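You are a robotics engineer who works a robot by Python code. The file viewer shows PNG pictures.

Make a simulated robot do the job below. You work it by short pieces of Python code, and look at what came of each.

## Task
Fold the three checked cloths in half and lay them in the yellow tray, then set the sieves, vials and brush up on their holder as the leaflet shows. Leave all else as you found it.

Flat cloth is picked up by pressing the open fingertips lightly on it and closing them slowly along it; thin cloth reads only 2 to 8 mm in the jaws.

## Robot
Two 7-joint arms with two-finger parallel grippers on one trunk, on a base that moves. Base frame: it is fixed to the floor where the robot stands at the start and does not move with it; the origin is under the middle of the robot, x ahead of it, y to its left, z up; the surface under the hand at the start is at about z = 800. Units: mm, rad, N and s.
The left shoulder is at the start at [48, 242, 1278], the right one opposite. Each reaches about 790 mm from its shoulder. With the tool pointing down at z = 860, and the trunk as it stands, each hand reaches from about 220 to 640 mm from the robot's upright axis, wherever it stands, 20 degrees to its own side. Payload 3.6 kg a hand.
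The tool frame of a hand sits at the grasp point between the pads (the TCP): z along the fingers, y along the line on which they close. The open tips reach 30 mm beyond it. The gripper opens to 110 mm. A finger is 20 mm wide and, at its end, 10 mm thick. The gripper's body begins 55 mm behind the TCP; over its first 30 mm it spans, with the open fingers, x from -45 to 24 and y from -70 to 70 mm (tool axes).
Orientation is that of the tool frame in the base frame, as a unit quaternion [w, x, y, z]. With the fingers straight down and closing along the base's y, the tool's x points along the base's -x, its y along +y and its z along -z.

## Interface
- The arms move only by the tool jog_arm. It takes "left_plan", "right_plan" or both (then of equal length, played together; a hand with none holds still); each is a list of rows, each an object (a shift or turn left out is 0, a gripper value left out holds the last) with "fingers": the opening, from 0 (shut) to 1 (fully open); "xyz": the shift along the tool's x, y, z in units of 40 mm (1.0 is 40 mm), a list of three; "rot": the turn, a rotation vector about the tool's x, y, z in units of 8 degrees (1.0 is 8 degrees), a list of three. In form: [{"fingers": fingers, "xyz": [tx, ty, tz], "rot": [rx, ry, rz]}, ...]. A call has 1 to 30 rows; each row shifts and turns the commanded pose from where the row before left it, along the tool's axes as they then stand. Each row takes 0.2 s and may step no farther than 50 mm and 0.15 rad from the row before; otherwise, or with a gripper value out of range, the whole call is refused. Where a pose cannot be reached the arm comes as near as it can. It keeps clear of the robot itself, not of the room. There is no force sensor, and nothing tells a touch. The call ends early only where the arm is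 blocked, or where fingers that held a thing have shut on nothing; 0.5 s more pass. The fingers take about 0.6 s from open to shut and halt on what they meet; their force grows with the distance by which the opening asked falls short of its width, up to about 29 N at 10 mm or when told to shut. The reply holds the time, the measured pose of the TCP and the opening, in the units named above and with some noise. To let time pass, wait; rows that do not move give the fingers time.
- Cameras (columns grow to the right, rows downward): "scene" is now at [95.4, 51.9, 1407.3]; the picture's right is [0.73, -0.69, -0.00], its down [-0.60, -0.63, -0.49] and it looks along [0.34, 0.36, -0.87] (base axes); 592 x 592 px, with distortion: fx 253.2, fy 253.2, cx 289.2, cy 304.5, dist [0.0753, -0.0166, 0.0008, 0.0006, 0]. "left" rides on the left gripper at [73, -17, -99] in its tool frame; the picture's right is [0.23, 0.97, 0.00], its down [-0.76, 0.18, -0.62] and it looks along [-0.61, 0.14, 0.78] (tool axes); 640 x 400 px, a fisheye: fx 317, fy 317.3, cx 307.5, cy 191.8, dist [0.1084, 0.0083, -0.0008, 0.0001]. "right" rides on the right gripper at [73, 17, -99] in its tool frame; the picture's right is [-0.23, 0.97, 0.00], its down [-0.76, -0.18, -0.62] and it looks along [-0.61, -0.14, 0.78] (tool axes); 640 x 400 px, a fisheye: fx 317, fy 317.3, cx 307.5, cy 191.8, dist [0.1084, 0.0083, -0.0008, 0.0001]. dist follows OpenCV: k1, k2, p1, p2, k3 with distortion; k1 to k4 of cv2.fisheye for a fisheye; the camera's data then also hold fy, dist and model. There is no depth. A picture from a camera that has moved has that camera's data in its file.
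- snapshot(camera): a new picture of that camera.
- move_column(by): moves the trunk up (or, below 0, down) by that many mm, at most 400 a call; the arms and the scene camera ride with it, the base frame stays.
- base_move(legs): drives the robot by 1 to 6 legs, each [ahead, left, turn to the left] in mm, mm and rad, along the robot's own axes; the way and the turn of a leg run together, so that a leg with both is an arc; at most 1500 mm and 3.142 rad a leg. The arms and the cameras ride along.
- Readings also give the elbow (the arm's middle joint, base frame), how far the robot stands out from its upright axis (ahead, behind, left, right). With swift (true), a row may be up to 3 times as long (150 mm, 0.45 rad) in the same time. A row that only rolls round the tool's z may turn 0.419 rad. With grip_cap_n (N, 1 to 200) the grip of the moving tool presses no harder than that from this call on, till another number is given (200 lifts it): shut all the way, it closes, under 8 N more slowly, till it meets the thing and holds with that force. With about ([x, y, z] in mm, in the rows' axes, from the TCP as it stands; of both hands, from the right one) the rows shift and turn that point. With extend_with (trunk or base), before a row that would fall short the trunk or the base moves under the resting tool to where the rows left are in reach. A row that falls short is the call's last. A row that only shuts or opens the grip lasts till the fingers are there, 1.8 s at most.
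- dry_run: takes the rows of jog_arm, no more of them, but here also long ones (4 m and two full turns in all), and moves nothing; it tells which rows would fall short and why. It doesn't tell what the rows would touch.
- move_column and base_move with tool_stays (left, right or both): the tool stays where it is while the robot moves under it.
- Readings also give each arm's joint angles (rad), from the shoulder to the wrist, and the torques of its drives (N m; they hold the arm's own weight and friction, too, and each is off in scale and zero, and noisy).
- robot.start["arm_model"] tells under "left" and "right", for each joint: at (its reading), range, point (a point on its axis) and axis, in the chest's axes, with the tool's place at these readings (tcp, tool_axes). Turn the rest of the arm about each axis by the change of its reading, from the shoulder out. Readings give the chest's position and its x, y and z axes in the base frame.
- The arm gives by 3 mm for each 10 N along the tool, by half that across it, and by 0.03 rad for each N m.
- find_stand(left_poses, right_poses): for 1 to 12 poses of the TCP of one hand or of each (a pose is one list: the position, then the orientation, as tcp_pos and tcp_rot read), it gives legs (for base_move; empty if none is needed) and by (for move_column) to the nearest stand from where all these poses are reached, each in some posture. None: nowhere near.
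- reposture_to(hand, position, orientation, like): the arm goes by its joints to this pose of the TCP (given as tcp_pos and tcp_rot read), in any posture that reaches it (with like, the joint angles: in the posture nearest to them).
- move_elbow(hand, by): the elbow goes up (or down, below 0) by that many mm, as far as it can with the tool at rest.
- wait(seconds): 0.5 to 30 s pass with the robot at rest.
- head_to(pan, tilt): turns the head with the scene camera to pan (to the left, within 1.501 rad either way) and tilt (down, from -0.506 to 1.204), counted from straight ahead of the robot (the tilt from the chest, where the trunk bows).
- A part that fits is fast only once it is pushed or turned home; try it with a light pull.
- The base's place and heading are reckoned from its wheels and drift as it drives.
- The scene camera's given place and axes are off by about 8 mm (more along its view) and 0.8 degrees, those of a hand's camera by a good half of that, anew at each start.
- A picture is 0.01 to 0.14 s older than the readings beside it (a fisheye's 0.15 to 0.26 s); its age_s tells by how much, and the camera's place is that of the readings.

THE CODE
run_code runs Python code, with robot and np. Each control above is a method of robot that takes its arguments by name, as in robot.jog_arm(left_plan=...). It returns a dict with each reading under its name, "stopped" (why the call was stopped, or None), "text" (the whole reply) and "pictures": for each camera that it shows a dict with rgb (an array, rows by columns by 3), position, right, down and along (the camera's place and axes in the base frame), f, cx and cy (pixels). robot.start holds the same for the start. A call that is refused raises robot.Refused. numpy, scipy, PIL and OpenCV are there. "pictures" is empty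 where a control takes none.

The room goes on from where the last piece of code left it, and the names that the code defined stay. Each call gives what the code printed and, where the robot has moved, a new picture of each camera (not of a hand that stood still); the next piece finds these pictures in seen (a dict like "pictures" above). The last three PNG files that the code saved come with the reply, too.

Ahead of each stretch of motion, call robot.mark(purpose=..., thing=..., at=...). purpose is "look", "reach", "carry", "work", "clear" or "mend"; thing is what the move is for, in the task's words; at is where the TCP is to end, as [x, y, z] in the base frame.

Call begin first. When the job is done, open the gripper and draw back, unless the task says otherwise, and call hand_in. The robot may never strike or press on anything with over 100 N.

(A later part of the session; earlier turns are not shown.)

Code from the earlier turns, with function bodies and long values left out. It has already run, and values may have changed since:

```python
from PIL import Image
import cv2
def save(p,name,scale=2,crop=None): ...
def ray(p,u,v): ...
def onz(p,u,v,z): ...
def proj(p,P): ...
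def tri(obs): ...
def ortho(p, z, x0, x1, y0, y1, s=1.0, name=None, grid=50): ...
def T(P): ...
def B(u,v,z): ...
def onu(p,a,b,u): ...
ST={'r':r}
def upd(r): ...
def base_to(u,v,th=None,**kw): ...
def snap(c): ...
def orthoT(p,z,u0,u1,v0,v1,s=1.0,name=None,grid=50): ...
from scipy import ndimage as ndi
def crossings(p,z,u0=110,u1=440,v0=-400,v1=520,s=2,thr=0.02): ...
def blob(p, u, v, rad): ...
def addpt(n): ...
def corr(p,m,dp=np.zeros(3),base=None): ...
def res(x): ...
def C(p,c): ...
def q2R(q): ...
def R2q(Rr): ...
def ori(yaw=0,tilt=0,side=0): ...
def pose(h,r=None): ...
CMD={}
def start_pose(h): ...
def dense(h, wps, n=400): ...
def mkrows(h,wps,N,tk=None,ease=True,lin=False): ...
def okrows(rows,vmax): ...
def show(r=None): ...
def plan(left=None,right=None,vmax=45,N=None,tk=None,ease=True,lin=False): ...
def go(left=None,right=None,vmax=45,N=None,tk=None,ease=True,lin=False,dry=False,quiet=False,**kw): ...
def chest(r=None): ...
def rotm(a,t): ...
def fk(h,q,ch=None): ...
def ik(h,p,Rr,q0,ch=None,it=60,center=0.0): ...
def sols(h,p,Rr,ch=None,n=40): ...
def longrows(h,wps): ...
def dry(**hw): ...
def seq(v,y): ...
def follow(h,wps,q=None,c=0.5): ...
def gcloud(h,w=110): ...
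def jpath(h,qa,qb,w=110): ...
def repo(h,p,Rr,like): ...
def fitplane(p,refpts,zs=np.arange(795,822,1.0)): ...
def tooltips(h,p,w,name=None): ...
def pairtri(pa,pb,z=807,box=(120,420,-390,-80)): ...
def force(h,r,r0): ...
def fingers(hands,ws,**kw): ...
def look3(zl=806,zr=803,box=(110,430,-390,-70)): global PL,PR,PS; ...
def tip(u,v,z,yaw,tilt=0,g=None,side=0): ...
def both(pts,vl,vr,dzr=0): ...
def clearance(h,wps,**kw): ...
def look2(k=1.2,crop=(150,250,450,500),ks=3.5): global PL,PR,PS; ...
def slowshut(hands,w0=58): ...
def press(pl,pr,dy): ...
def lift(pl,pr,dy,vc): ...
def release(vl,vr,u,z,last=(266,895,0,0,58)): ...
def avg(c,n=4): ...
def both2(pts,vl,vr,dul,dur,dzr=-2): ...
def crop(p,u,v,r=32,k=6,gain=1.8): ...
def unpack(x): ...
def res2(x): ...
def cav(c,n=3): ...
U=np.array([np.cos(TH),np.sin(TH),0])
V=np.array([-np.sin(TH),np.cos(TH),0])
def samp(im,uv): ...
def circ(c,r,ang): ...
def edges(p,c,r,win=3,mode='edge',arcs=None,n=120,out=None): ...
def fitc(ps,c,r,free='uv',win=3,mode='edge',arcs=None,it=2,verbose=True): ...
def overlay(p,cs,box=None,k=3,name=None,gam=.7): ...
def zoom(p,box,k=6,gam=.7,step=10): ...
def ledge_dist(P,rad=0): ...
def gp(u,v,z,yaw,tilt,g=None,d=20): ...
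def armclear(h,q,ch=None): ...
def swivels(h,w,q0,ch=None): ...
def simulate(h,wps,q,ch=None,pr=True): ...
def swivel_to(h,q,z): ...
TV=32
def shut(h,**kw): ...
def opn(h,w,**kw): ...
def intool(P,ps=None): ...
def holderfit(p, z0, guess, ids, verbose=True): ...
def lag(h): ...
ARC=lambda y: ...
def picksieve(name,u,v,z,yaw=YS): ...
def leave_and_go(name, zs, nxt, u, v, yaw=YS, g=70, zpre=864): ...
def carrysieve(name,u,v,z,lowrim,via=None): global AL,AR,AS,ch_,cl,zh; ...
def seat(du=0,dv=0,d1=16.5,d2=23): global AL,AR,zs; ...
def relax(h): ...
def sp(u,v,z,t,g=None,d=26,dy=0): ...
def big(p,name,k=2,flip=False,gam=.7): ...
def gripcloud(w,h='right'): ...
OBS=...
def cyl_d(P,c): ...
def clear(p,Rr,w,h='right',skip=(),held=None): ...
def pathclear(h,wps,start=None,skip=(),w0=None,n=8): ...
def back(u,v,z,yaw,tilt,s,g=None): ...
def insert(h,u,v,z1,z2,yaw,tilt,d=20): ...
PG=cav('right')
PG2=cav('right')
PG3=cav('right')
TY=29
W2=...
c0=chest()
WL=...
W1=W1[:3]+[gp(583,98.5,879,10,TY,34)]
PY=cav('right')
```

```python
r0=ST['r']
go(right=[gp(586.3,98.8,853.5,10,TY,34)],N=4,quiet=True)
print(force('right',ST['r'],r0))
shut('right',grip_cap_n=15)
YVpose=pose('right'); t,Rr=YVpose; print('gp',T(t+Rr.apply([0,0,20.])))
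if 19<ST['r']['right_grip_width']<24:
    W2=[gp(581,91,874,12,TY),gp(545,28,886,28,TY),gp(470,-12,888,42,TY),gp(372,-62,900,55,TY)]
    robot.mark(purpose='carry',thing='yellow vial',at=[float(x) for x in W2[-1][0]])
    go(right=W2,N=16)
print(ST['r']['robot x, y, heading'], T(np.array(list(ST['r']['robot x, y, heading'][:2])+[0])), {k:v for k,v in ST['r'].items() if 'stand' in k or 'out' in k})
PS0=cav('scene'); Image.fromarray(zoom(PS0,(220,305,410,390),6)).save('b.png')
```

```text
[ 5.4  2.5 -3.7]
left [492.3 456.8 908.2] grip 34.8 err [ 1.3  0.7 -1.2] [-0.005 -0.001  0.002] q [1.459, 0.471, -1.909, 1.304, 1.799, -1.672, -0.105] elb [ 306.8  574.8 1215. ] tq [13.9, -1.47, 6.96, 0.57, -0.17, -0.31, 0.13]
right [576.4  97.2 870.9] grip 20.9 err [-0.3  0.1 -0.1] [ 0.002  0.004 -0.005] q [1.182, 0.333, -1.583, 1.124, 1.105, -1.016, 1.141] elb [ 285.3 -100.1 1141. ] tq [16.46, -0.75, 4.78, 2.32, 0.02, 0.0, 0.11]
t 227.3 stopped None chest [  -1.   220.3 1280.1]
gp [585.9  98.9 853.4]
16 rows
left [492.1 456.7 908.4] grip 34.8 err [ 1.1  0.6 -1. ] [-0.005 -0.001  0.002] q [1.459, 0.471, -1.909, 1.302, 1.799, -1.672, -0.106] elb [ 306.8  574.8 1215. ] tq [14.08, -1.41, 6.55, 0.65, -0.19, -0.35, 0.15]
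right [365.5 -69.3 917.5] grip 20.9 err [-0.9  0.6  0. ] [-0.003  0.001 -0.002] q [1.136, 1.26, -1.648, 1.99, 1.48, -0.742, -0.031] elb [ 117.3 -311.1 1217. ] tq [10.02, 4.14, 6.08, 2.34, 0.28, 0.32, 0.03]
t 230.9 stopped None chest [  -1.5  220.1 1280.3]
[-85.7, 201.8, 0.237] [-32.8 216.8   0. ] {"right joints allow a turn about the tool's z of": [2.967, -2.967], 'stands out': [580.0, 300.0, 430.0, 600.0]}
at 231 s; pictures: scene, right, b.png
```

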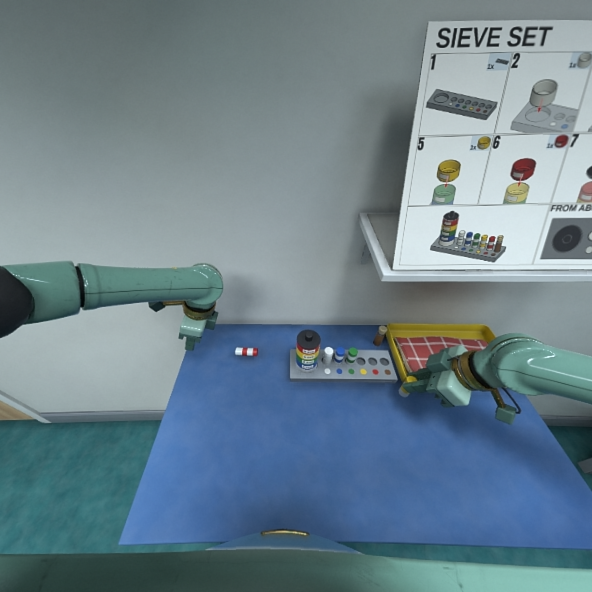

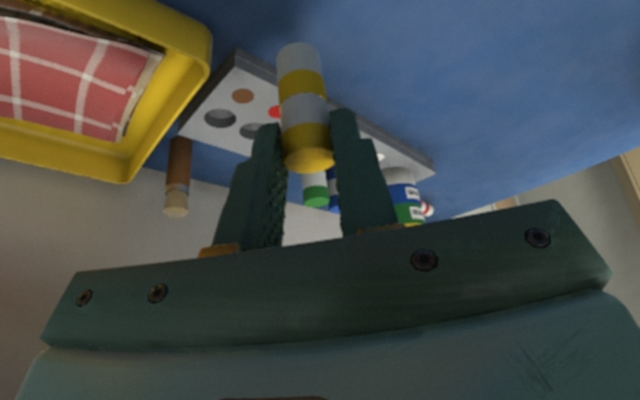

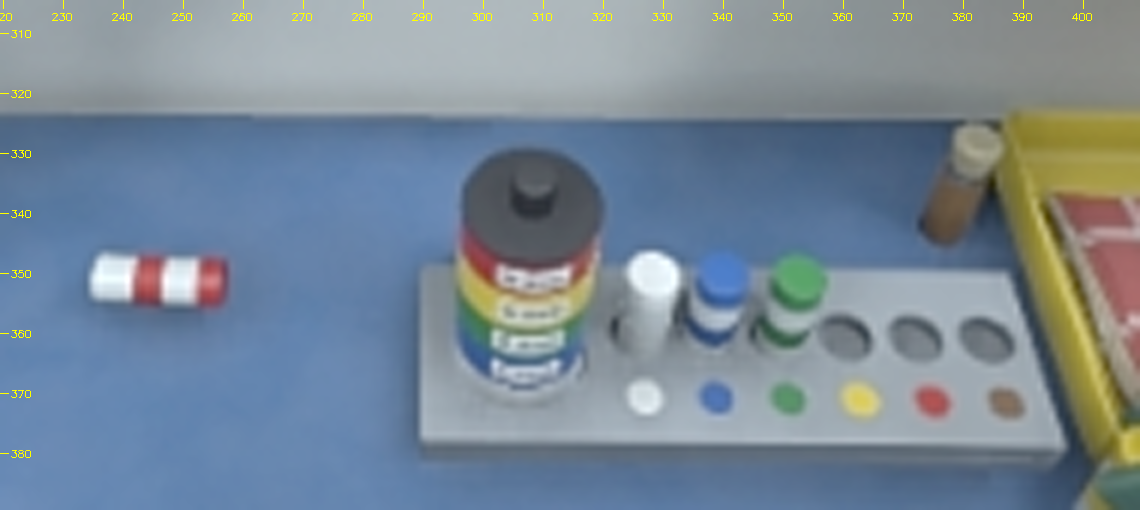

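```python
robot.mark(purpose='mend',thing='red vial',at=[float(x) for x in sp(506,325,812,28)[0]])
base_to(-32.8+15,216.8-120,0.237); CMD.clear(); show()
PS1=cav('scene'); PL1=cav('left')
a=orthoT(PS0,824,380,620,-120,400,2.5,None); b=orthoT(PS1,824,380,620,-120,400,2.5,None)
Image.fromarray(np.vstack([np.array(a),np.array(b)])).save('a.png')
for p in (PS0,PS1):
    print(holderfit(p,824,(437,106.5,0,31.9),[0,1,2,3,4,5]))
```

```text
leg [  16.727 -119.748    0.   ] None [-38.9, 95.0, 0.244]
left [507.  336.7 908.2] grip 34.8  q [1.459, 0.473, -1.909, 1.306, 1.799, -1.672, -0.103] elb [ 321.   454.5 1215. ] tq [14.08, -1.3, 6.78, 0.24, -0.17, -0.27, 0.09]
right [ 382.1 -189.6  918. ] grip 20.9  q [1.136, 1.262, -1.646, 1.988, 1.487, -0.74, -0.038] elb [ 133.4 -432.9 1217. ] tq [10.13, 3.26, 5.9, 2.38, 0.13, 0.21, 0.08]
t 232.8 stopped None chest [  14.5   99.3 1280.4]
dots [[438.61 108.71 824.     8.  ]
 [438.39  76.9  824.     7.26]
 [438.45  45.21 824.     7.19]
 [438.71  13.29 824.     7.23]
 [438.48 -18.18 824.     6.68]
 [438.23 -50.22 824.     7.25]] pitch 31.77 z 821.4
(np.float64(821.3965482526573), array([440.04152315, 108.24225198]), array([ -0.04011747, -31.89997477]))
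dots [[439.53 106.42 824.     7.97]
 [439.29  74.7  824.     7.25]
 [439.21  42.69 824.     7.33]
 [437.01  10.61 824.     6.99]
 [439.59 -20.67 824.     7.02]
 [439.77 -52.52 824.     7.44]] pitch 31.8 z 822.02
(np.float64(822.0248962428699), array([440.13637483, 106.39957719]), array([ -0.00314413, -31.89999985]))
at 233 s; pictures: scene, right, left, a.png
```

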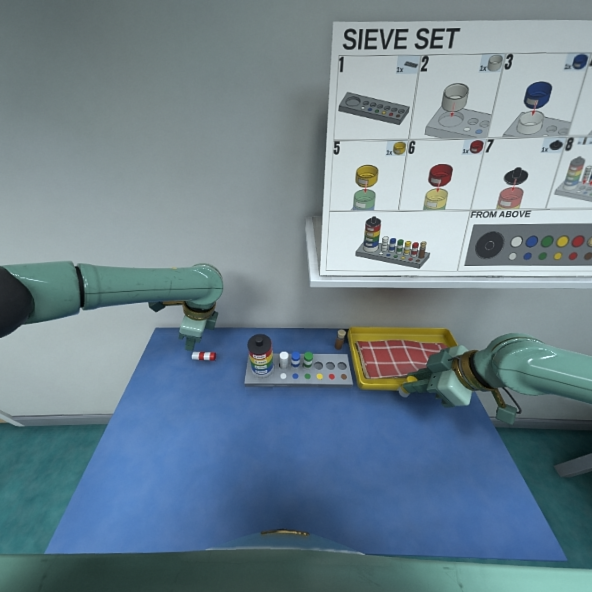

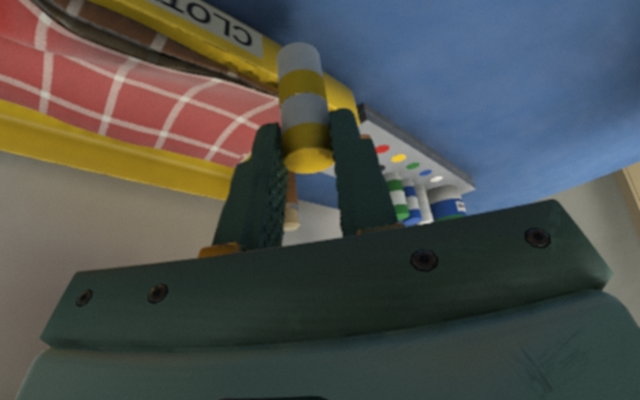

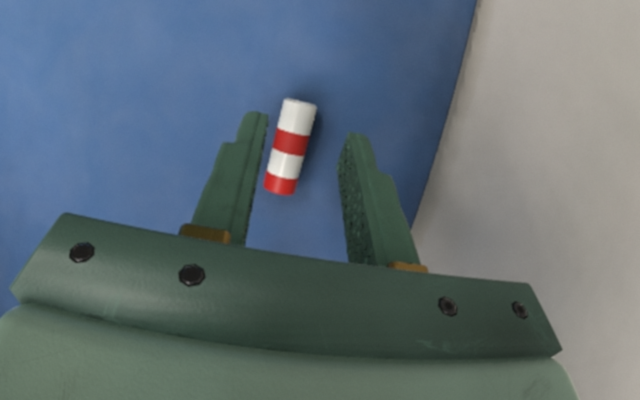

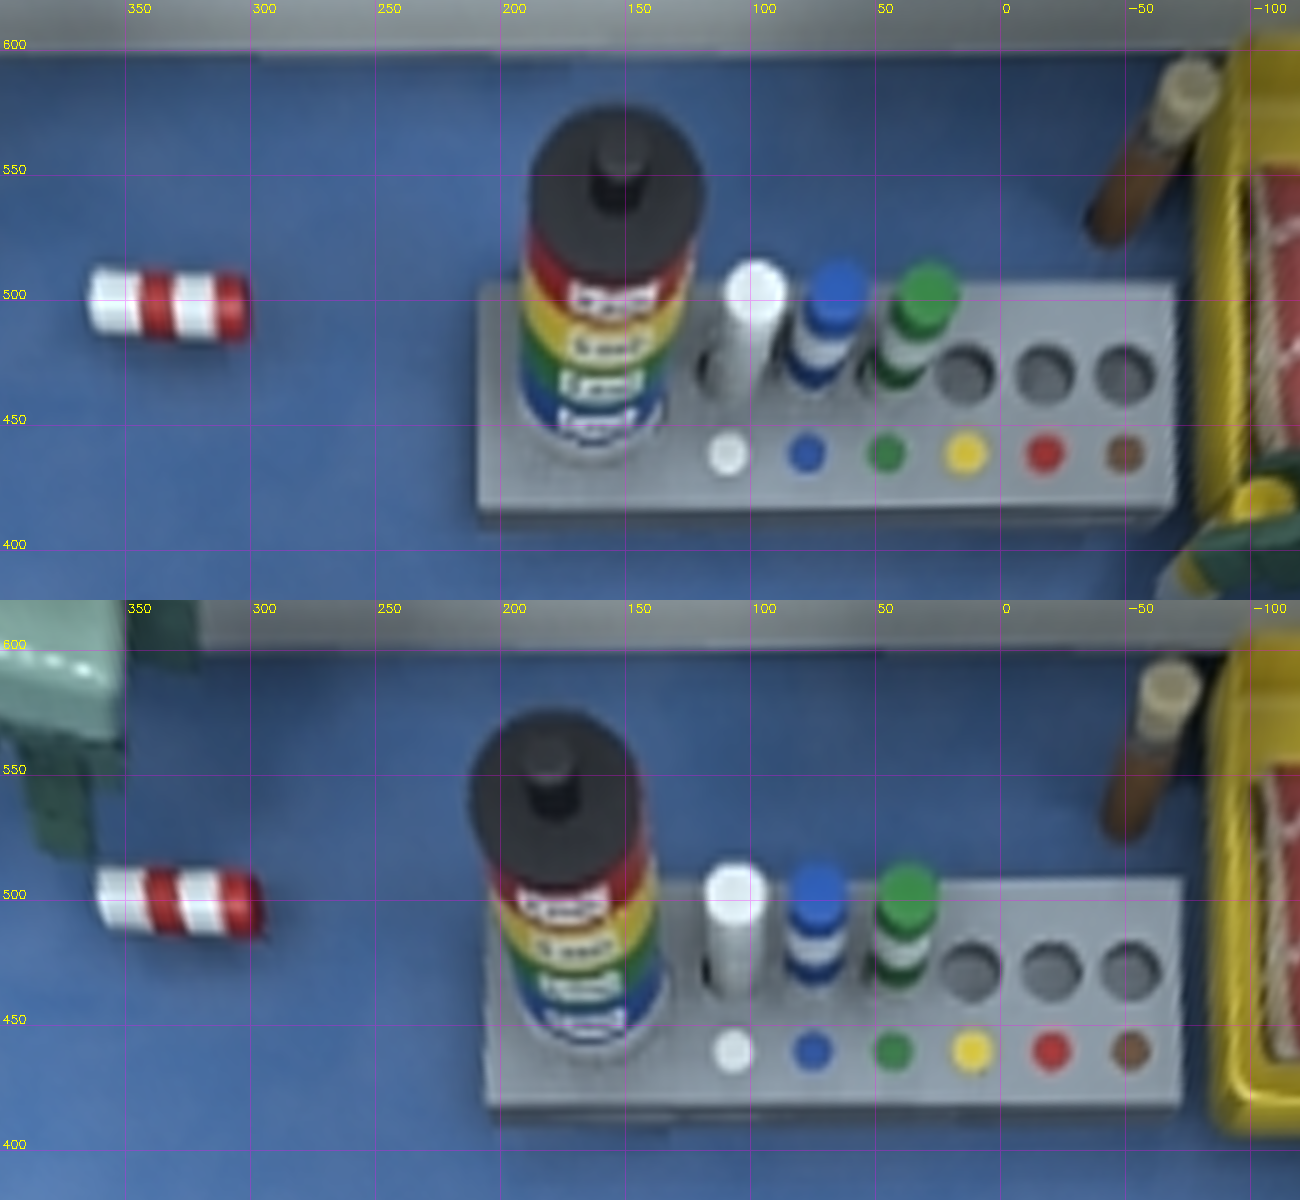

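```python
def tubeoverlay(p,A,Dn,ss,box,k,name,rs=None):
    # A: cap-top centre (base frame), Dn: unit vector cap->bottom
    e1=np.cross(Dn,[0.3,0.9,0.2]); e1/=np.linalg.norm(e1); e2=np.cross(Dn,e1); an=np.arange(48)*2*np.pi/48
    im=np.clip(255*(p['rgb']/255.)**.7,0,255).astype(np.uint8); im=cv2.resize(im,None,fx=k,fy=k,interpolation=cv2.INTER_CUBIC)
    for s in ss:
        uv=(proj(p,A+Dn*s+11.2*(np.outer(np.cos(an),e1)+np.outer(np.sin(an),e2)))+.5)*k-.5
        for a in uv: cv2.circle(im,(int(round(a[0])),int(round(a[1]))),1,(0,255,0),-1)
    im=np.ascontiguousarray(im[box[1]*k:box[3]*k,box[0]*k:box[2]*k][::-1,::-1]); Image.fromarray(im).save(name)
zA=814
print(T(PL1['position']))
im=np.log(PL1['rgb'].astype(float)+12); rb=im[...,0]-im[...,2]
pts=[]
for v in np.arange(304,356,2.):
    us=np.arange(485,530,.1); P=np.array([B(u,v,zA) for u in us]); uv=proj(PL1,P); s=samp(im,uv)[:,0]
    gq=ndi.gaussian_filter1d(s,4,order=1); a=us[gq[:220].argmax()]; b=us[220+gq[220:].argmin()]; pts.append((v,a,b))
pts=np.array(pts); mid=(pts[:,1]+pts[:,2])/2; print(np.c_[pts,mid,pts[:,2]-pts[:,1]].round(1)[::2])
co=np.polyfit(pts[:,0],mid,1); print(co,np.degrees(co[0]),np.polyval(co,[298,325,358]))
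Dn=(V+U*co[0]); Dn/=np.linalg.norm(Dn)
tubeoverlay(PL1,B(np.polyval(co,297.5),297.5,zA),Dn,[0,10,27,40,60],(240,80,350,215),8,'a.png')
```

```text
[ 490.1  370.  1023.2]
[[304.  492.  515.7 503.9  23.7]
 [308.  492.  515.7 503.9  23.7]
 [312.  492.9 515.5 504.2  22.6]
 [316.  492.9 515.7 504.3  22.8]
 [320.  493.2 515.8 504.5  22.6]
 [324.  493.2 516.2 504.7  23. ]
 [328.  493.4 516.4 504.9  23. ]
 [332.  493.5 516.5 505.   23. ]
 [336.  493.6 516.7 505.2  23.1]
 [340.  493.7 516.8 505.3  23.1]
 [344.  494.  517.  505.5  23. ]
 [348.  494.2 517.1 505.7  22.9]
 [352.  494.3 517.4 505.9  23.1]]
[  0.042      491.05507692] 2.40642273955005 [503.57107692 504.70507692 506.09107692]
at 233 s; pictures: a.png
```

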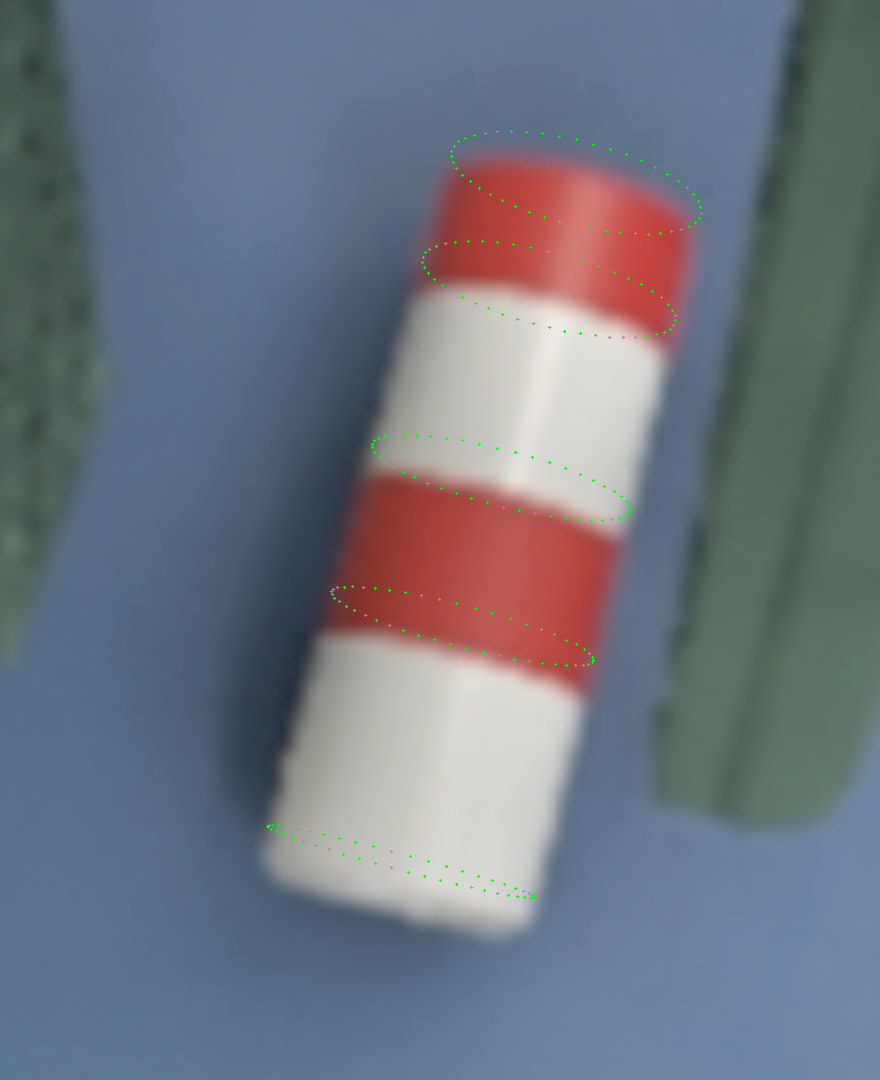

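```python
Wg=[sp(505.2,316,845,27,36,dy=-2.4),sp(505.0,323,814.5,28,36,dy=-2.4)]
go(left=Wg,N=8,dry=True)
r0=ST['r']
robot.mark(purpose='mend',thing='red vial',at=[float(x) for x in Wg[-1][0]])
go(left=Wg,N=8)
print(force('left',ST['r'],r0),lag('left'))
PL2=cav('left'); t,Rr=pose('left'); print('gp',T(t+Rr.apply([0,0,26.])))
tubeoverlay(PL2,B(503.7,300.3,814.5),Dn,[0,10.5,27.5,41,60.5],(220,0,400,200),5,'a.png')
```

```text
8 rows: every row is in reach
8 rows
left [504.7 310.8 838. ] grip 34.8 err [ 0.2 -0.   0.5] [-0.005 -0.004  0.004] q [1.306, 0.253, -1.965, 1.035, 1.677, -1.646, -0.11] elb [ 324.1  389.4 1165.1] tq [13.91, -2.1, 5.69, -0.29, -0.28, -0.31, 0.08]
right [ 382.2 -190.   917.9] grip 20.9  q [1.136, 1.262, -1.646, 1.988, 1.489, -0.74, -0.038] elb [ 133.4 -432.9 1217. ] tq [10.0, 3.56, 6.09, 2.36, 0.19, 0.3, 0.1]
t 234.9 stopped None chest [  14.5   98.9 1280.4]
[-2.4  0.4  3.1] 0.5433625856677509
gp [505.3 322.9 815. ]
at 235 s; pictures: scene, left, a.png
```

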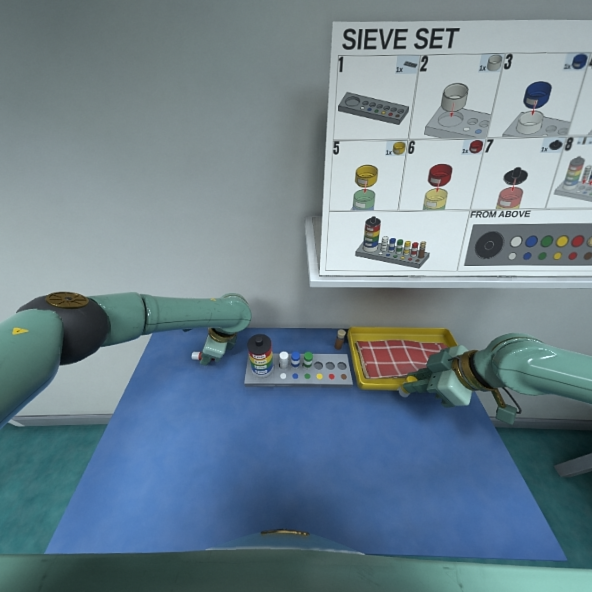

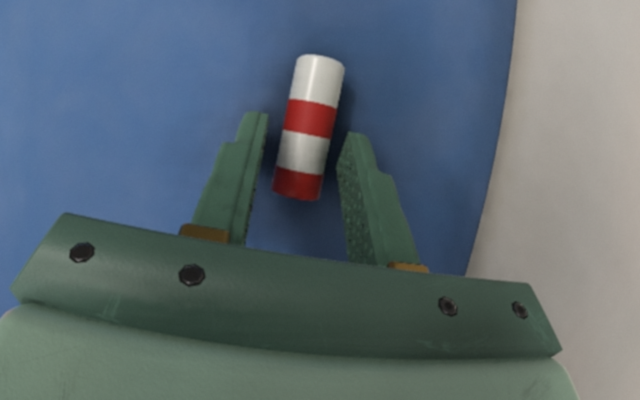

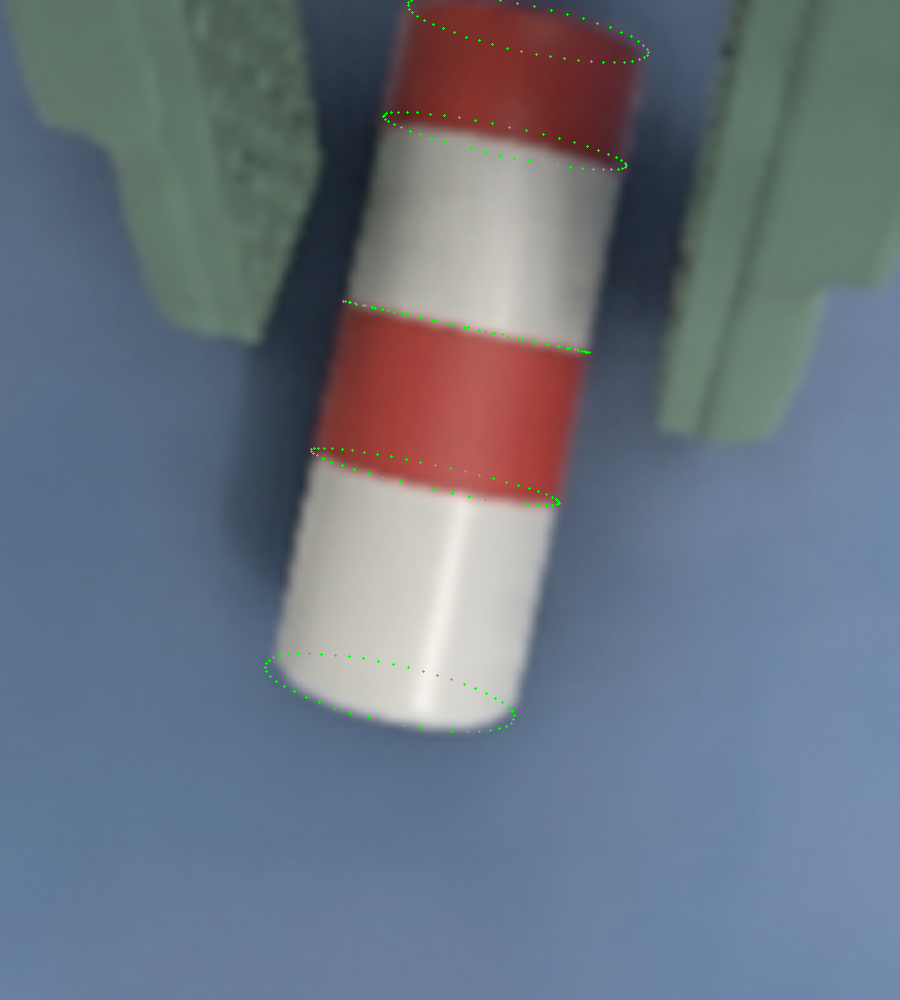

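```python
def bands(p,z):
    im=np.log(p['rgb'].astype(float)+12); vs=np.arange(292,370,.05)
    P=np.array([B(np.polyval(co,v),v,z+11.1) for v in vs]); s=samp(im,proj(p,P))
    gq=np.linalg.norm(ndi.gaussian_filter1d(s,8,axis=0,order=1),axis=1); o=[]
    for c in (300.3,311,328,341.5,361):
        m=np.abs(vs-c)<3.5; o.append(vs[m][gq[m].argmax()])
    return np.array(o)
for z in (810,812,814,816):
    a,b=bands(PL1,z),bands(PL2,z); print(z,a.round(1),b.round(1),(a-b).round(2),(a[-1]-a[0]).round(1),(b[-1]-b[0]).round(1))
print(T(PL2['position']))
```

```text
810 [298.  310.1 327.2 340.5 361.8] [299.4 311.4 328.  341.6 361.9] [-1.4  -1.25 -0.8  -1.15 -0.05] 63.8 62.5
812 [298.7 310.7 327.6 340.8 361.9] [299.9 311.6 328.  341.4 361.4] [-1.15 -0.9  -0.4  -0.65  0.55] 63.2 61.5
814 [299.5 311.3 328.  341.  362. ] [300.3 311.9 328.  341.3 360.9] [-0.8  -0.6   0.05 -0.25  1.1 ] 62.5 60.6
816 [300.2 311.9 328.4 341.3 362.1] [300.7 312.1 328.  341.1 360.4] [-0.55 -0.2   0.45  0.2   1.7 ] 61.9 59.7
[488.2 328.5 956.2]
at 235 s; pictures: none, as the robot has not moved
```

```python
shut('left',grip_cap_n=18)
RVpose=pose('left'); t,Rr=RVpose; print('gp',T(t+Rr.apply([0,0,26.])))
PL3=cav('left'); print(bands(PL3,814.5))
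dn_tool=Rr.inv().apply(np.array([Dn[0],Dn[1],0.])); print('vial axis in tool',dn_tool,np.degrees(np.arctan2(dn_tool[0],dn_tool[2])))
for k in ('tower','knob','white','blue','green','brush'):
    c=OBS[k]; OBS[k]=(c[0]+.7,c[1]-2.2,c[2],c[3])
OBS.pop('yellow',None)
WL=[sp(502,330,850,26,dy=-2),sp(470,335,895,10),sp(390,290,912,-30),gp(365,120,900,-45,62,d=26),gp(425,0,884,-24,62,d=26),gp(462,-19,874,-20,62,d=26)]
pathclear('left',WL,w0=22)
ql=simulate('left',WL,np.array(ST['r']['left_joint angles']))
go(left=WL,vmax=36,dry=True)
tubeoverlay(PL3,B(503.4,300.3,814.5),Dn,[0,11.3,27.7,41,60.5],(220,20,400,220),5,'a.png')
```

```text
left [504.4 310.7 837.8] grip 20.9 err [-0.1 -0.1  0.3] [ 0.004 -0.002  0.003] q [1.304, 0.248, -1.969, 1.03, 1.677, -1.655, -0.105] elb [ 324.5  387.3 1163.9] tq [13.85, -1.32, 4.94, 0.4, -0.2, -0.5, 0.19]
right [ 382.2 -190.   917.9] grip 20.9  q [1.136, 1.262, -1.646, 1.988, 1.489, -0.74, -0.038] elb [ 133.4 -432.9 1217. ] tq [9.89, 3.41, 5.85, 2.33, 0.21, 0.33, 0.02]
t 236.1 stopped None chest [  14.5   98.8 1280.4]
gp [504.9 323.  814.9]
[301.   312.2  328.35 341.5  361.05]
vial axis in tool [0.88116111 0.00320136 0.47280529] 61.78329376906258
[501.9 327.4 855.4] {'tower': (21.9, 2)}
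[470.  334.  900.9] {}
[390.  293.  917.2] {}
[361.3 123.7 902.8] {}
[420.2   2.2 886.8] {}
[457.  -17.2 876.8] {'green': (22.4, 0)}
   [501.6 318.6 873.4] [ 1.39  0.35 -1.95  1.2   1.73 -1.7  -0.06] e 0.0 m 0.6 q6 1.66 [ 327.3  417.1 1190.4] [278. 159. 135.]
   [470.  330.5 920.6] [ 1.46  0.64 -1.85  1.56  1.78 -1.58 -0.09] e 0.0 m 0.62 q6 1.58 [ 299.4  501.4 1222.1] [311. 159. 135.]
   [390.  303.  934.5] [ 1.21  1.05 -1.62  1.88  1.9  -1.   -0.61] e 0.0 m 0.63 q6 1.0 [ 203.4  593.9 1201.8] [407. 197. 173.]
   [348.8 136.2 912.2] [ 0.23  0.65 -1.03  2.1   0.1  -0.7   0.8 ] e 0.0 m 0.39 q6 0.57 [  93.1  509.1 1021.5] [506. 260. 236.]
   [404.    9.3 896.2] [ 0.17 -0.01 -0.94  1.66 -0.34 -0.96  1.02] e 0.0 m 0.39 q6 0.73 [ 82.6 312.7 970.4] [395. 190. 166.]
   [440.4 -11.1 886.2] [ 0.25 -0.13 -0.9   1.45 -0.44 -0.93  1.1 ] e 0.0 m 0.27 q6 0.93 [106.2 275.6 980.5] [354. 177. 153.]
25 rows: every row is in reach
at 236 s; pictures: scene, left, a.png
```

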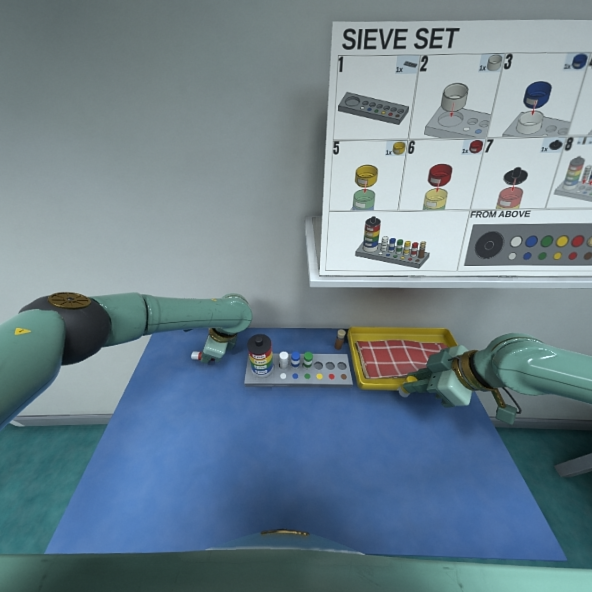

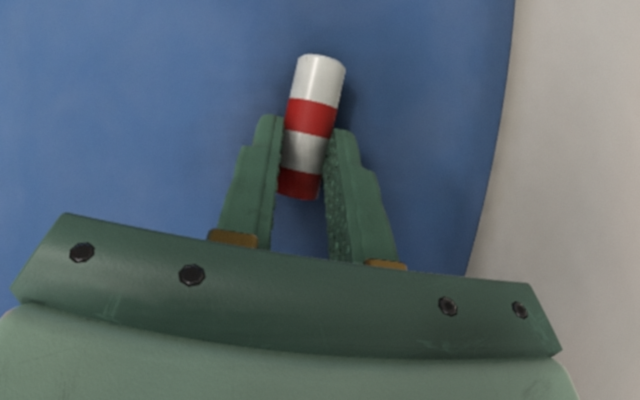

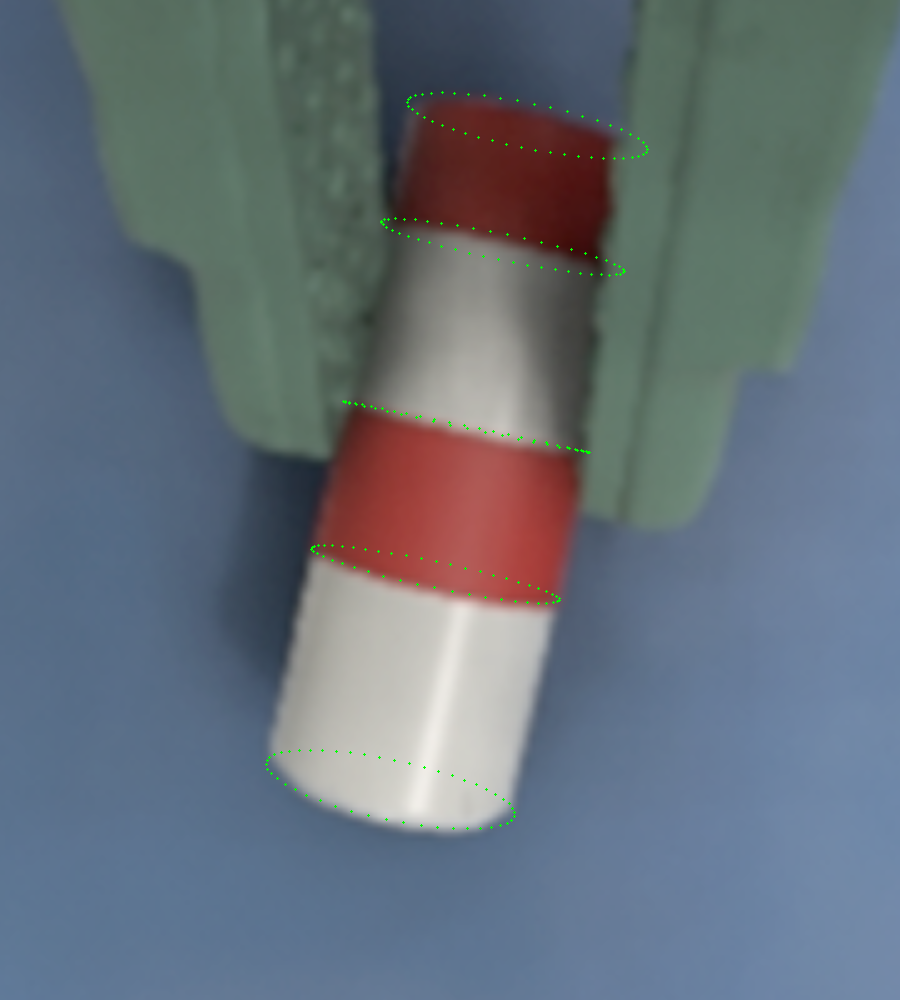

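```python
TRv=61.8
WL=[sp(502,330,850,26,dy=-2),sp(470,335,895,10),sp(390,290,912,-30),gp(365,120,902,-45,TRv,d=26),gp(425,0,888,-24,TRv,d=26),gp(470,-22,877,-20,TRv,d=26)]
robot.mark(purpose='carry',thing='red vial',at=[float(x) for x in gp(470,-22,853,-20,TRv,d=26)[0]])
go(left=WL,vmax=34)
PL4=cav('left'); t,Rr=pose('left'); g=T(t+Rr.apply([0,0,26.])); print('gp',g,'axis',T(Rr.apply(dn_tool)*100),'cam',T(PL4['position']))
PS2=cav('scene'); Image.fromarray(zoom(PS2,(270,320,380,410),10)).save('b.png')
overlay(PL4,[(470.7,-22+31.9*i,824,12) for i in (-1,0,1)]+[(439,-21+31.9*i,824,8) for i in (-1,0,1)]+[(g[0],g[1],g[2]-38,11.2,(0,255,0))],box=(180,0,460,200),k=4,name='a.png');
```

```text
28 rows
left [448.2 -14.9 890. ] grip 20.9 err [-0.3 -0.7  0.7] [ 0.002 -0.001  0.001] q [0.332, -0.105, -0.976, 1.426, -0.372, -0.993, 1.192] elb [129.4 282.8 985. ] tq [6.56, -7.07, 2.06, 8.46, -0.36, 0.19, 0.08]
right [ 382.1 -190.1  917.7] grip 20.9  q [1.138, 1.262, -1.646, 1.99, 1.489, -0.74, -0.038] elb [ 133.4 -432.9 1217. ] tq [10.61, 4.16, 6.15, 2.68, 0.3, 0.22, 0.02]
t 242.1 stopped None chest [  14.5   98.8 1280. ]
gp [469.7 -22.7 877.7] axis [   0.2    0.5 -100. ] cam [330.9   9.6 873.9]
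at 242 s; pictures: scene, left, b.png, a.png
```

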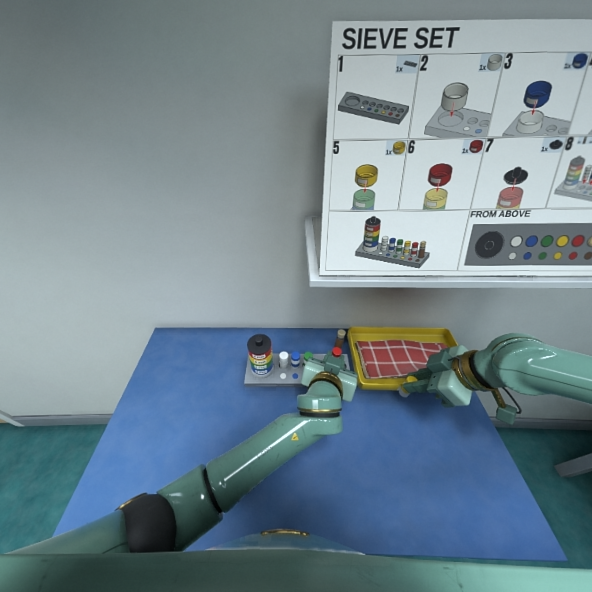

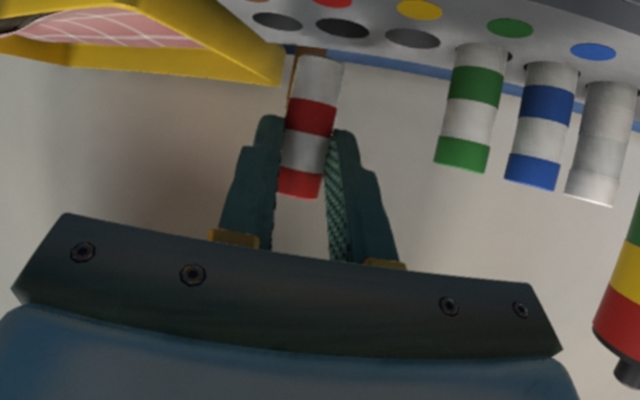

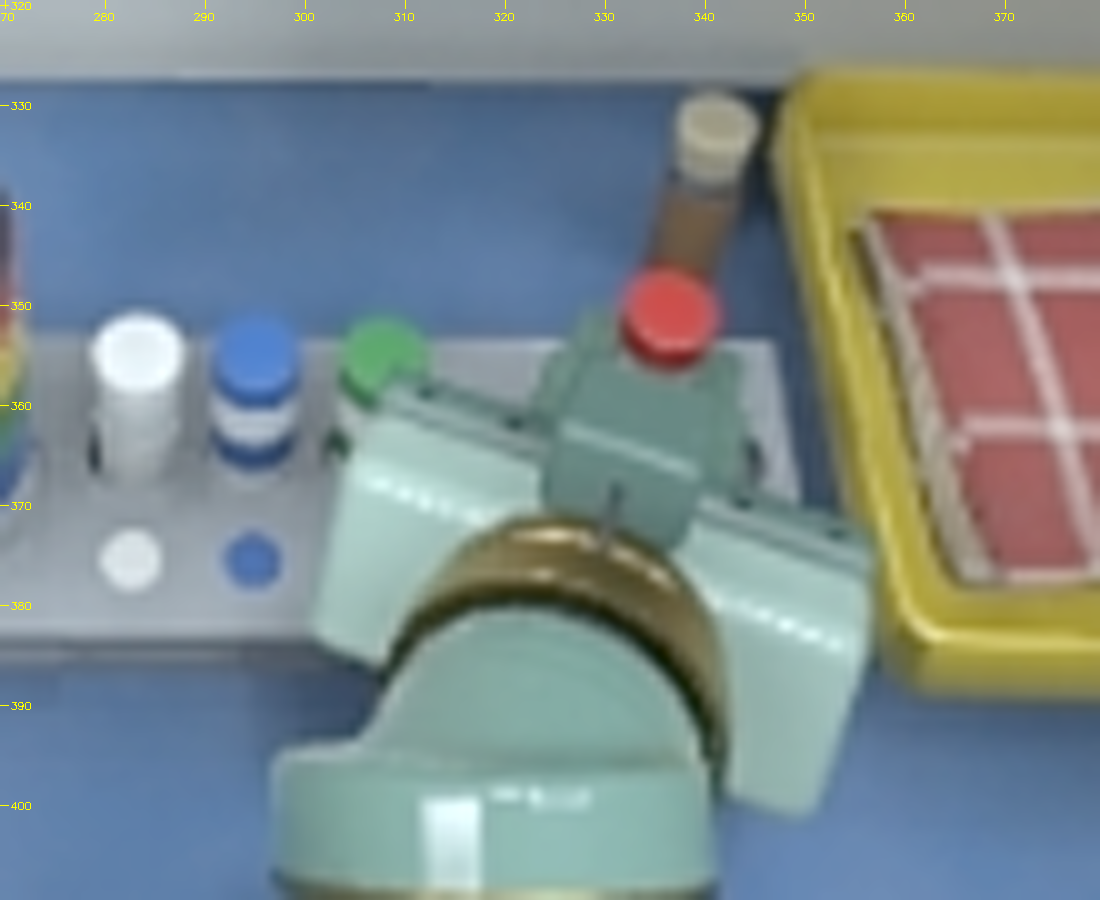

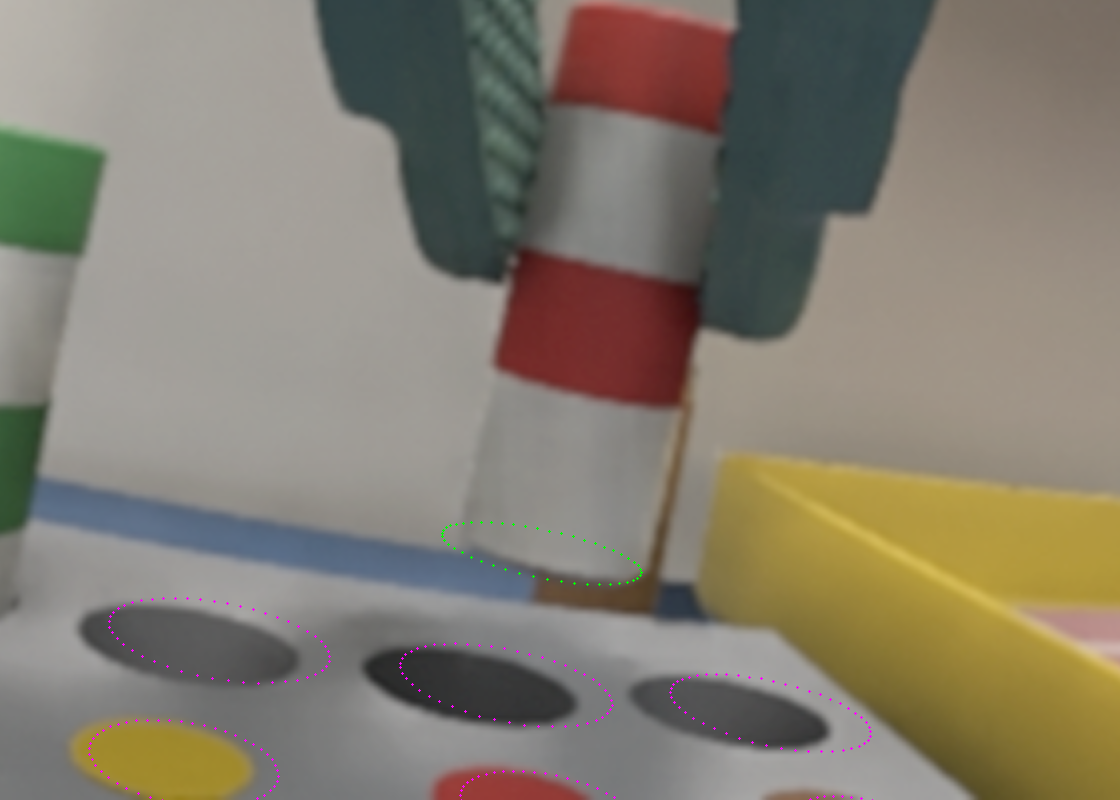

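```python
for z in (822,823,824,825,826):
    hs=np.array([fitc(PL4,(470.7-(z-824)*2.8,-18+31.9*i+(z-824)*.6,z),12,'uvr',4,'out+',it=3,verbose=False) for i in (-1,0,1)])
    ds=np.array([fitc(PL4,(438.5-(z-824)*2.2,-19+31.9*i+(z-824)*.3,z),8,'uvr',3,'edge',it=3,verbose=False) for i in (1,2,3)])
    print(z,hs.round(1).tolist(),np.linalg.norm(np.diff(hs[:,:2],axis=0),axis=1).round(2),'|',ds.round(1).tolist(),np.linalg.norm(np.diff(ds[:,:2],axis=0),axis=1).round(2))
# vial silhouettes: bearing of the red band
def sil(p,c,z,r=11.2):
    cam=T(p['position']); d=np.array(c)-cam[:2]; d/=np.linalg.norm(d); n=np.array([-d[1],d[0]])
    ss=np.arange(-17,17,.05); P=np.array([B(c[0]+n[0]*s,c[1]+n[1]*s,z) for s in ss]); im=np.log(p['rgb'].astype(float)+12)
    gq=np.linalg.norm(ndi.gaussian_filter1d(samp(im,proj(p,P)),6,axis=0,order=1),axis=1)
    a=ss[ss<-7][gq[ss<-7].argmax()]; b=ss[ss>7][gq[ss>7].argmax()]; return round((a+b)/2,2),round(b-a,2),(np.array(c)+n*(a+b)/2).round(2)
for dz in (-9,-12,-15): print(dz,sil(PL4,g[:2],g[2]+dz))
for dz in (-28,-32): print(dz,sil(PL4,g[:2],g[2]+dz))
print('scene')
for nm,c in (('blue',(471,73,873)),('white',(471,105,873)),('red',(470,-22,900))):
    print(nm,end=' '); fitc(PS2,c,11.3,'uv',5,'edge',[(-100,100)],it=3)
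for nm,c in (('blue',(471,73,873)),('green',(471,41,873))):
    print(nm,end=' '); fitc(PS1,c,11.3,'uv',5,'edge',[(-100,100)],it=3)
for i in (-1,0,1): fitc(PS1,(471,-21+31.9*i,823),12,'uvr',4,'out+')
```

```text
822 [[475.0, -50.3, 822.0, 11.6], [474.1, -18.6, 822.0, 11.6], [472.7, 13.0, 822.0, 11.7]] [31.65 31.69] | [[442.5, 12.8, 822.0, 7.6], [441.8, 44.6, 822.0, 7.8], [440.9, 76.1, 822.0, 7.7]] [31.83 31.48]
823 [[472.2, -49.1, 823.0, 11.4], [471.3, -18.1, 823.0, 11.3], [470.0, 13.0, 823.0, 11.5]] [31.03 31.1 ] | [[440.3, 12.8, 823.0, 7.4], [439.7, 44.0, 823.0, 7.6], [438.8, 74.8, 823.0, 7.5]] [31.21 30.88]
824 [[469.4, -48.0, 824.0, 11.2], [468.6, -17.5, 824.0, 11.1], [467.3, 12.9, 824.0, 11.2]] [30.46 30.48] | [[438.2, 12.7, 824.0, 7.3], [437.5, 43.3, 824.0, 7.5], [436.7, 73.6, 824.0, 7.4]] [30.61 30.27]
825 [[466.7, -46.8, 825.0, 10.9], [465.8, -17.0, 825.0, 10.9], [464.5, 12.8, 825.0, 11.0]] [29.84 29.87] | [[436.0, 12.6, 825.0, 7.1], [435.4, 42.6, 825.0, 7.3], [434.6, 72.3, 825.0, 7.2]] [30.   29.67]
826 [[463.9, -45.7, 826.0, 10.7], [463.1, -16.4, 826.0, 10.7], [461.8, 12.8, 826.0, 10.8]] [29.24 29.24] | [[433.9, 12.6, 826.0, 7.0], [433.3, 41.9, 826.0, 7.2], [432.6, 74.5, 826.0, 5.8]] [29.39 32.6 ]
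-9 (np.float64(-1.47), np.float64(21.15), array([469.37, -24.14]))
-12 (np.float64(-1.27), np.float64(20.95), array([469.41, -23.94]))
-15 (np.float64(-1.3), np.float64(21.1), array([469.41, -23.97]))
-28 (np.float64(-1.35), np.float64(21.3), array([469.39, -24.01]))
-32 (np.float64(-1.25), np.float64(21.3), array([469.42, -23.92]))
scene
blue [470.74  74.52 873.    11.3 ] inl 46/66
white [471.5 105.1 873.   11.3] inl 61/67
red [468.34 -27.93 900.    11.3 ] inl 44/65
blue [470.75  74.61 873.    11.3 ] inl 49/67
green [470.89  41.56 873.    11.3 ] inl 57/67
[471.83 -52.45 823.    12.02] inl 116/120
[471.82 -20.87 823.    12.1 ] inl 112/120
[471.67  11.34 823.    12.18] inl 93/120
at 242 s; pictures: none, as the robot has not moved
```

```python
go(left=[gp(474.3,-16.9,863.5,-20,TRv,d=26)],N=3)
PL5=cav('left'); t,Rr=pose('left'); g=T(t+Rr.apply([0,0,26.])); print('gp',g,'axis',T(Rr.apply(dn_tool)*100),'cam',T(PL5['position']))
PS3=cav('scene')
for z in (821,821.5,822,822.5):
    hs=np.array([fitc(PL5,(474.3-(z-822)*3.7,-18.6+31.9*i+(z-822)*.7,z),11.7,'uvr',4,'out+',[(90,270)] if i==0 else None,it=3,verbose=False) for i in (-1,0,1)])
    ds=np.array([fitc(PL5,(442.5-(z-822)*2.9,-19+31.9*i+(z-822)*.3,z),7.7,'uvr',3,'edge',it=3,verbose=False) for i in (0,1,2,3)])
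    print(z,hs.round(1).tolist(),np.linalg.norm(np.diff(hs[:,:2],axis=0),axis=1).round(2),'|',ds.round(1).tolist(),np.linalg.norm(np.diff(ds[:,:2],axis=0),axis=1).round(2))
for dz in (-9,-12,-15): print(dz,sil(PL5,g[:2],g[2]+dz))
fitc(PS3,(g[0]-2,g[1]-5,g[2]+23.7),11.3,'uv',5,'edge',[(-100,100)],it=3)
overlay(PL5,[(474.3,-18.6+31.9*i,822,12) for i in (-1,0,1)]+[(g[0]-.3,g[1]-1.25,g[2]-38,11,(0,255,0))],box=(240,0,420,130),k=7,name='a.png');
```

```text
3 rows
left [453.7  -9.5 876. ] grip 20.9 err [ 0.9 -0.4  0.2] [ 0.004 -0.002  0.   ] q [0.34, -0.094, -0.974, 1.379, -0.4, -0.942, 1.215] elb [132.4 286.  985. ] tq [7.6, -8.0, 2.17, 8.05, -0.36, 0.18, 0.09]
right [ 382.1 -190.1  917.9] grip 20.9  q [1.138, 1.262, -1.646, 1.99, 1.489, -0.74, -0.038] elb [ 133.4 -432.9 1217. ] tq [10.1, 3.6, 6.11, 2.28, 0.21, 0.29, 0.07]
t 243.0 stopped None chest [  14.5   98.9 1280. ]
gp [475.3 -17.3 863.7] axis [   0.3    0.7 -100. ] cam [336.2  15.2 860. ]
821 [[479.5, -51.8, 821.0, 11.7], [480.5, -19.4, 821.0, 12.5], [476.3, 13.4, 821.0, 11.8]] [32.43 33.  ] | [[447.5, -20.0, 821.0, 7.8], [446.0, 12.8, 821.0, 7.7], [445.0, 45.1, 821.0, 7.9], [443.9, 77.0, 821.0, 7.8]] [32.8  32.33 31.94]
821.5 [[477.7, -50.9, 821.5, 11.5], [478.6, -18.9, 821.5, 12.3], [474.5, 13.4, 821.5, 11.6]] [32.01 32.55] | [[446.1, -19.5, 821.5, 7.7], [444.6, 12.8, 821.5, 7.6], [443.6, 44.7, 821.5, 7.8], [442.5, 76.2, 821.5, 7.7]] [32.37 31.91 31.53]
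822 [[475.8, -50.1, 822.0, 11.4], [476.8, -18.5, 822.0, 12.2], [472.7, 13.4, 822.0, 11.4]] [31.61 32.13] | [[444.7, -19.1, 822.0, 7.6], [443.2, 12.8, 822.0, 7.5], [442.2, 44.3, 822.0, 7.7], [441.1, 75.4, 822.0, 7.6]] [31.96 31.5  31.13]
822.5 [[474.0, -49.2, 822.5, 11.2], [475.0, -18.0, 822.5, 12.0], [470.9, 13.4, 822.5, 11.3]] [31.2  31.69] | [[443.3, -18.6, 822.5, 7.5], [441.8, 12.9, 822.5, 7.4], [440.8, 43.9, 822.5, 7.6], [439.7, 74.6, 822.5, 7.5]] [31.53 31.08 30.72]
-9 (np.float64(-1.25), np.float64(21.1), array([475.02, -18.52]))
-12 (np.float64(-1.12), np.float64(21.15), array([475.04, -18.4 ]))
-15 (np.float64(-1.07), np.float64(21.05), array([475.06, -18.35]))
[472.6  -22.38 887.4   11.3 ] inl 60/65
at 243 s; pictures: scene, left, a.png
```

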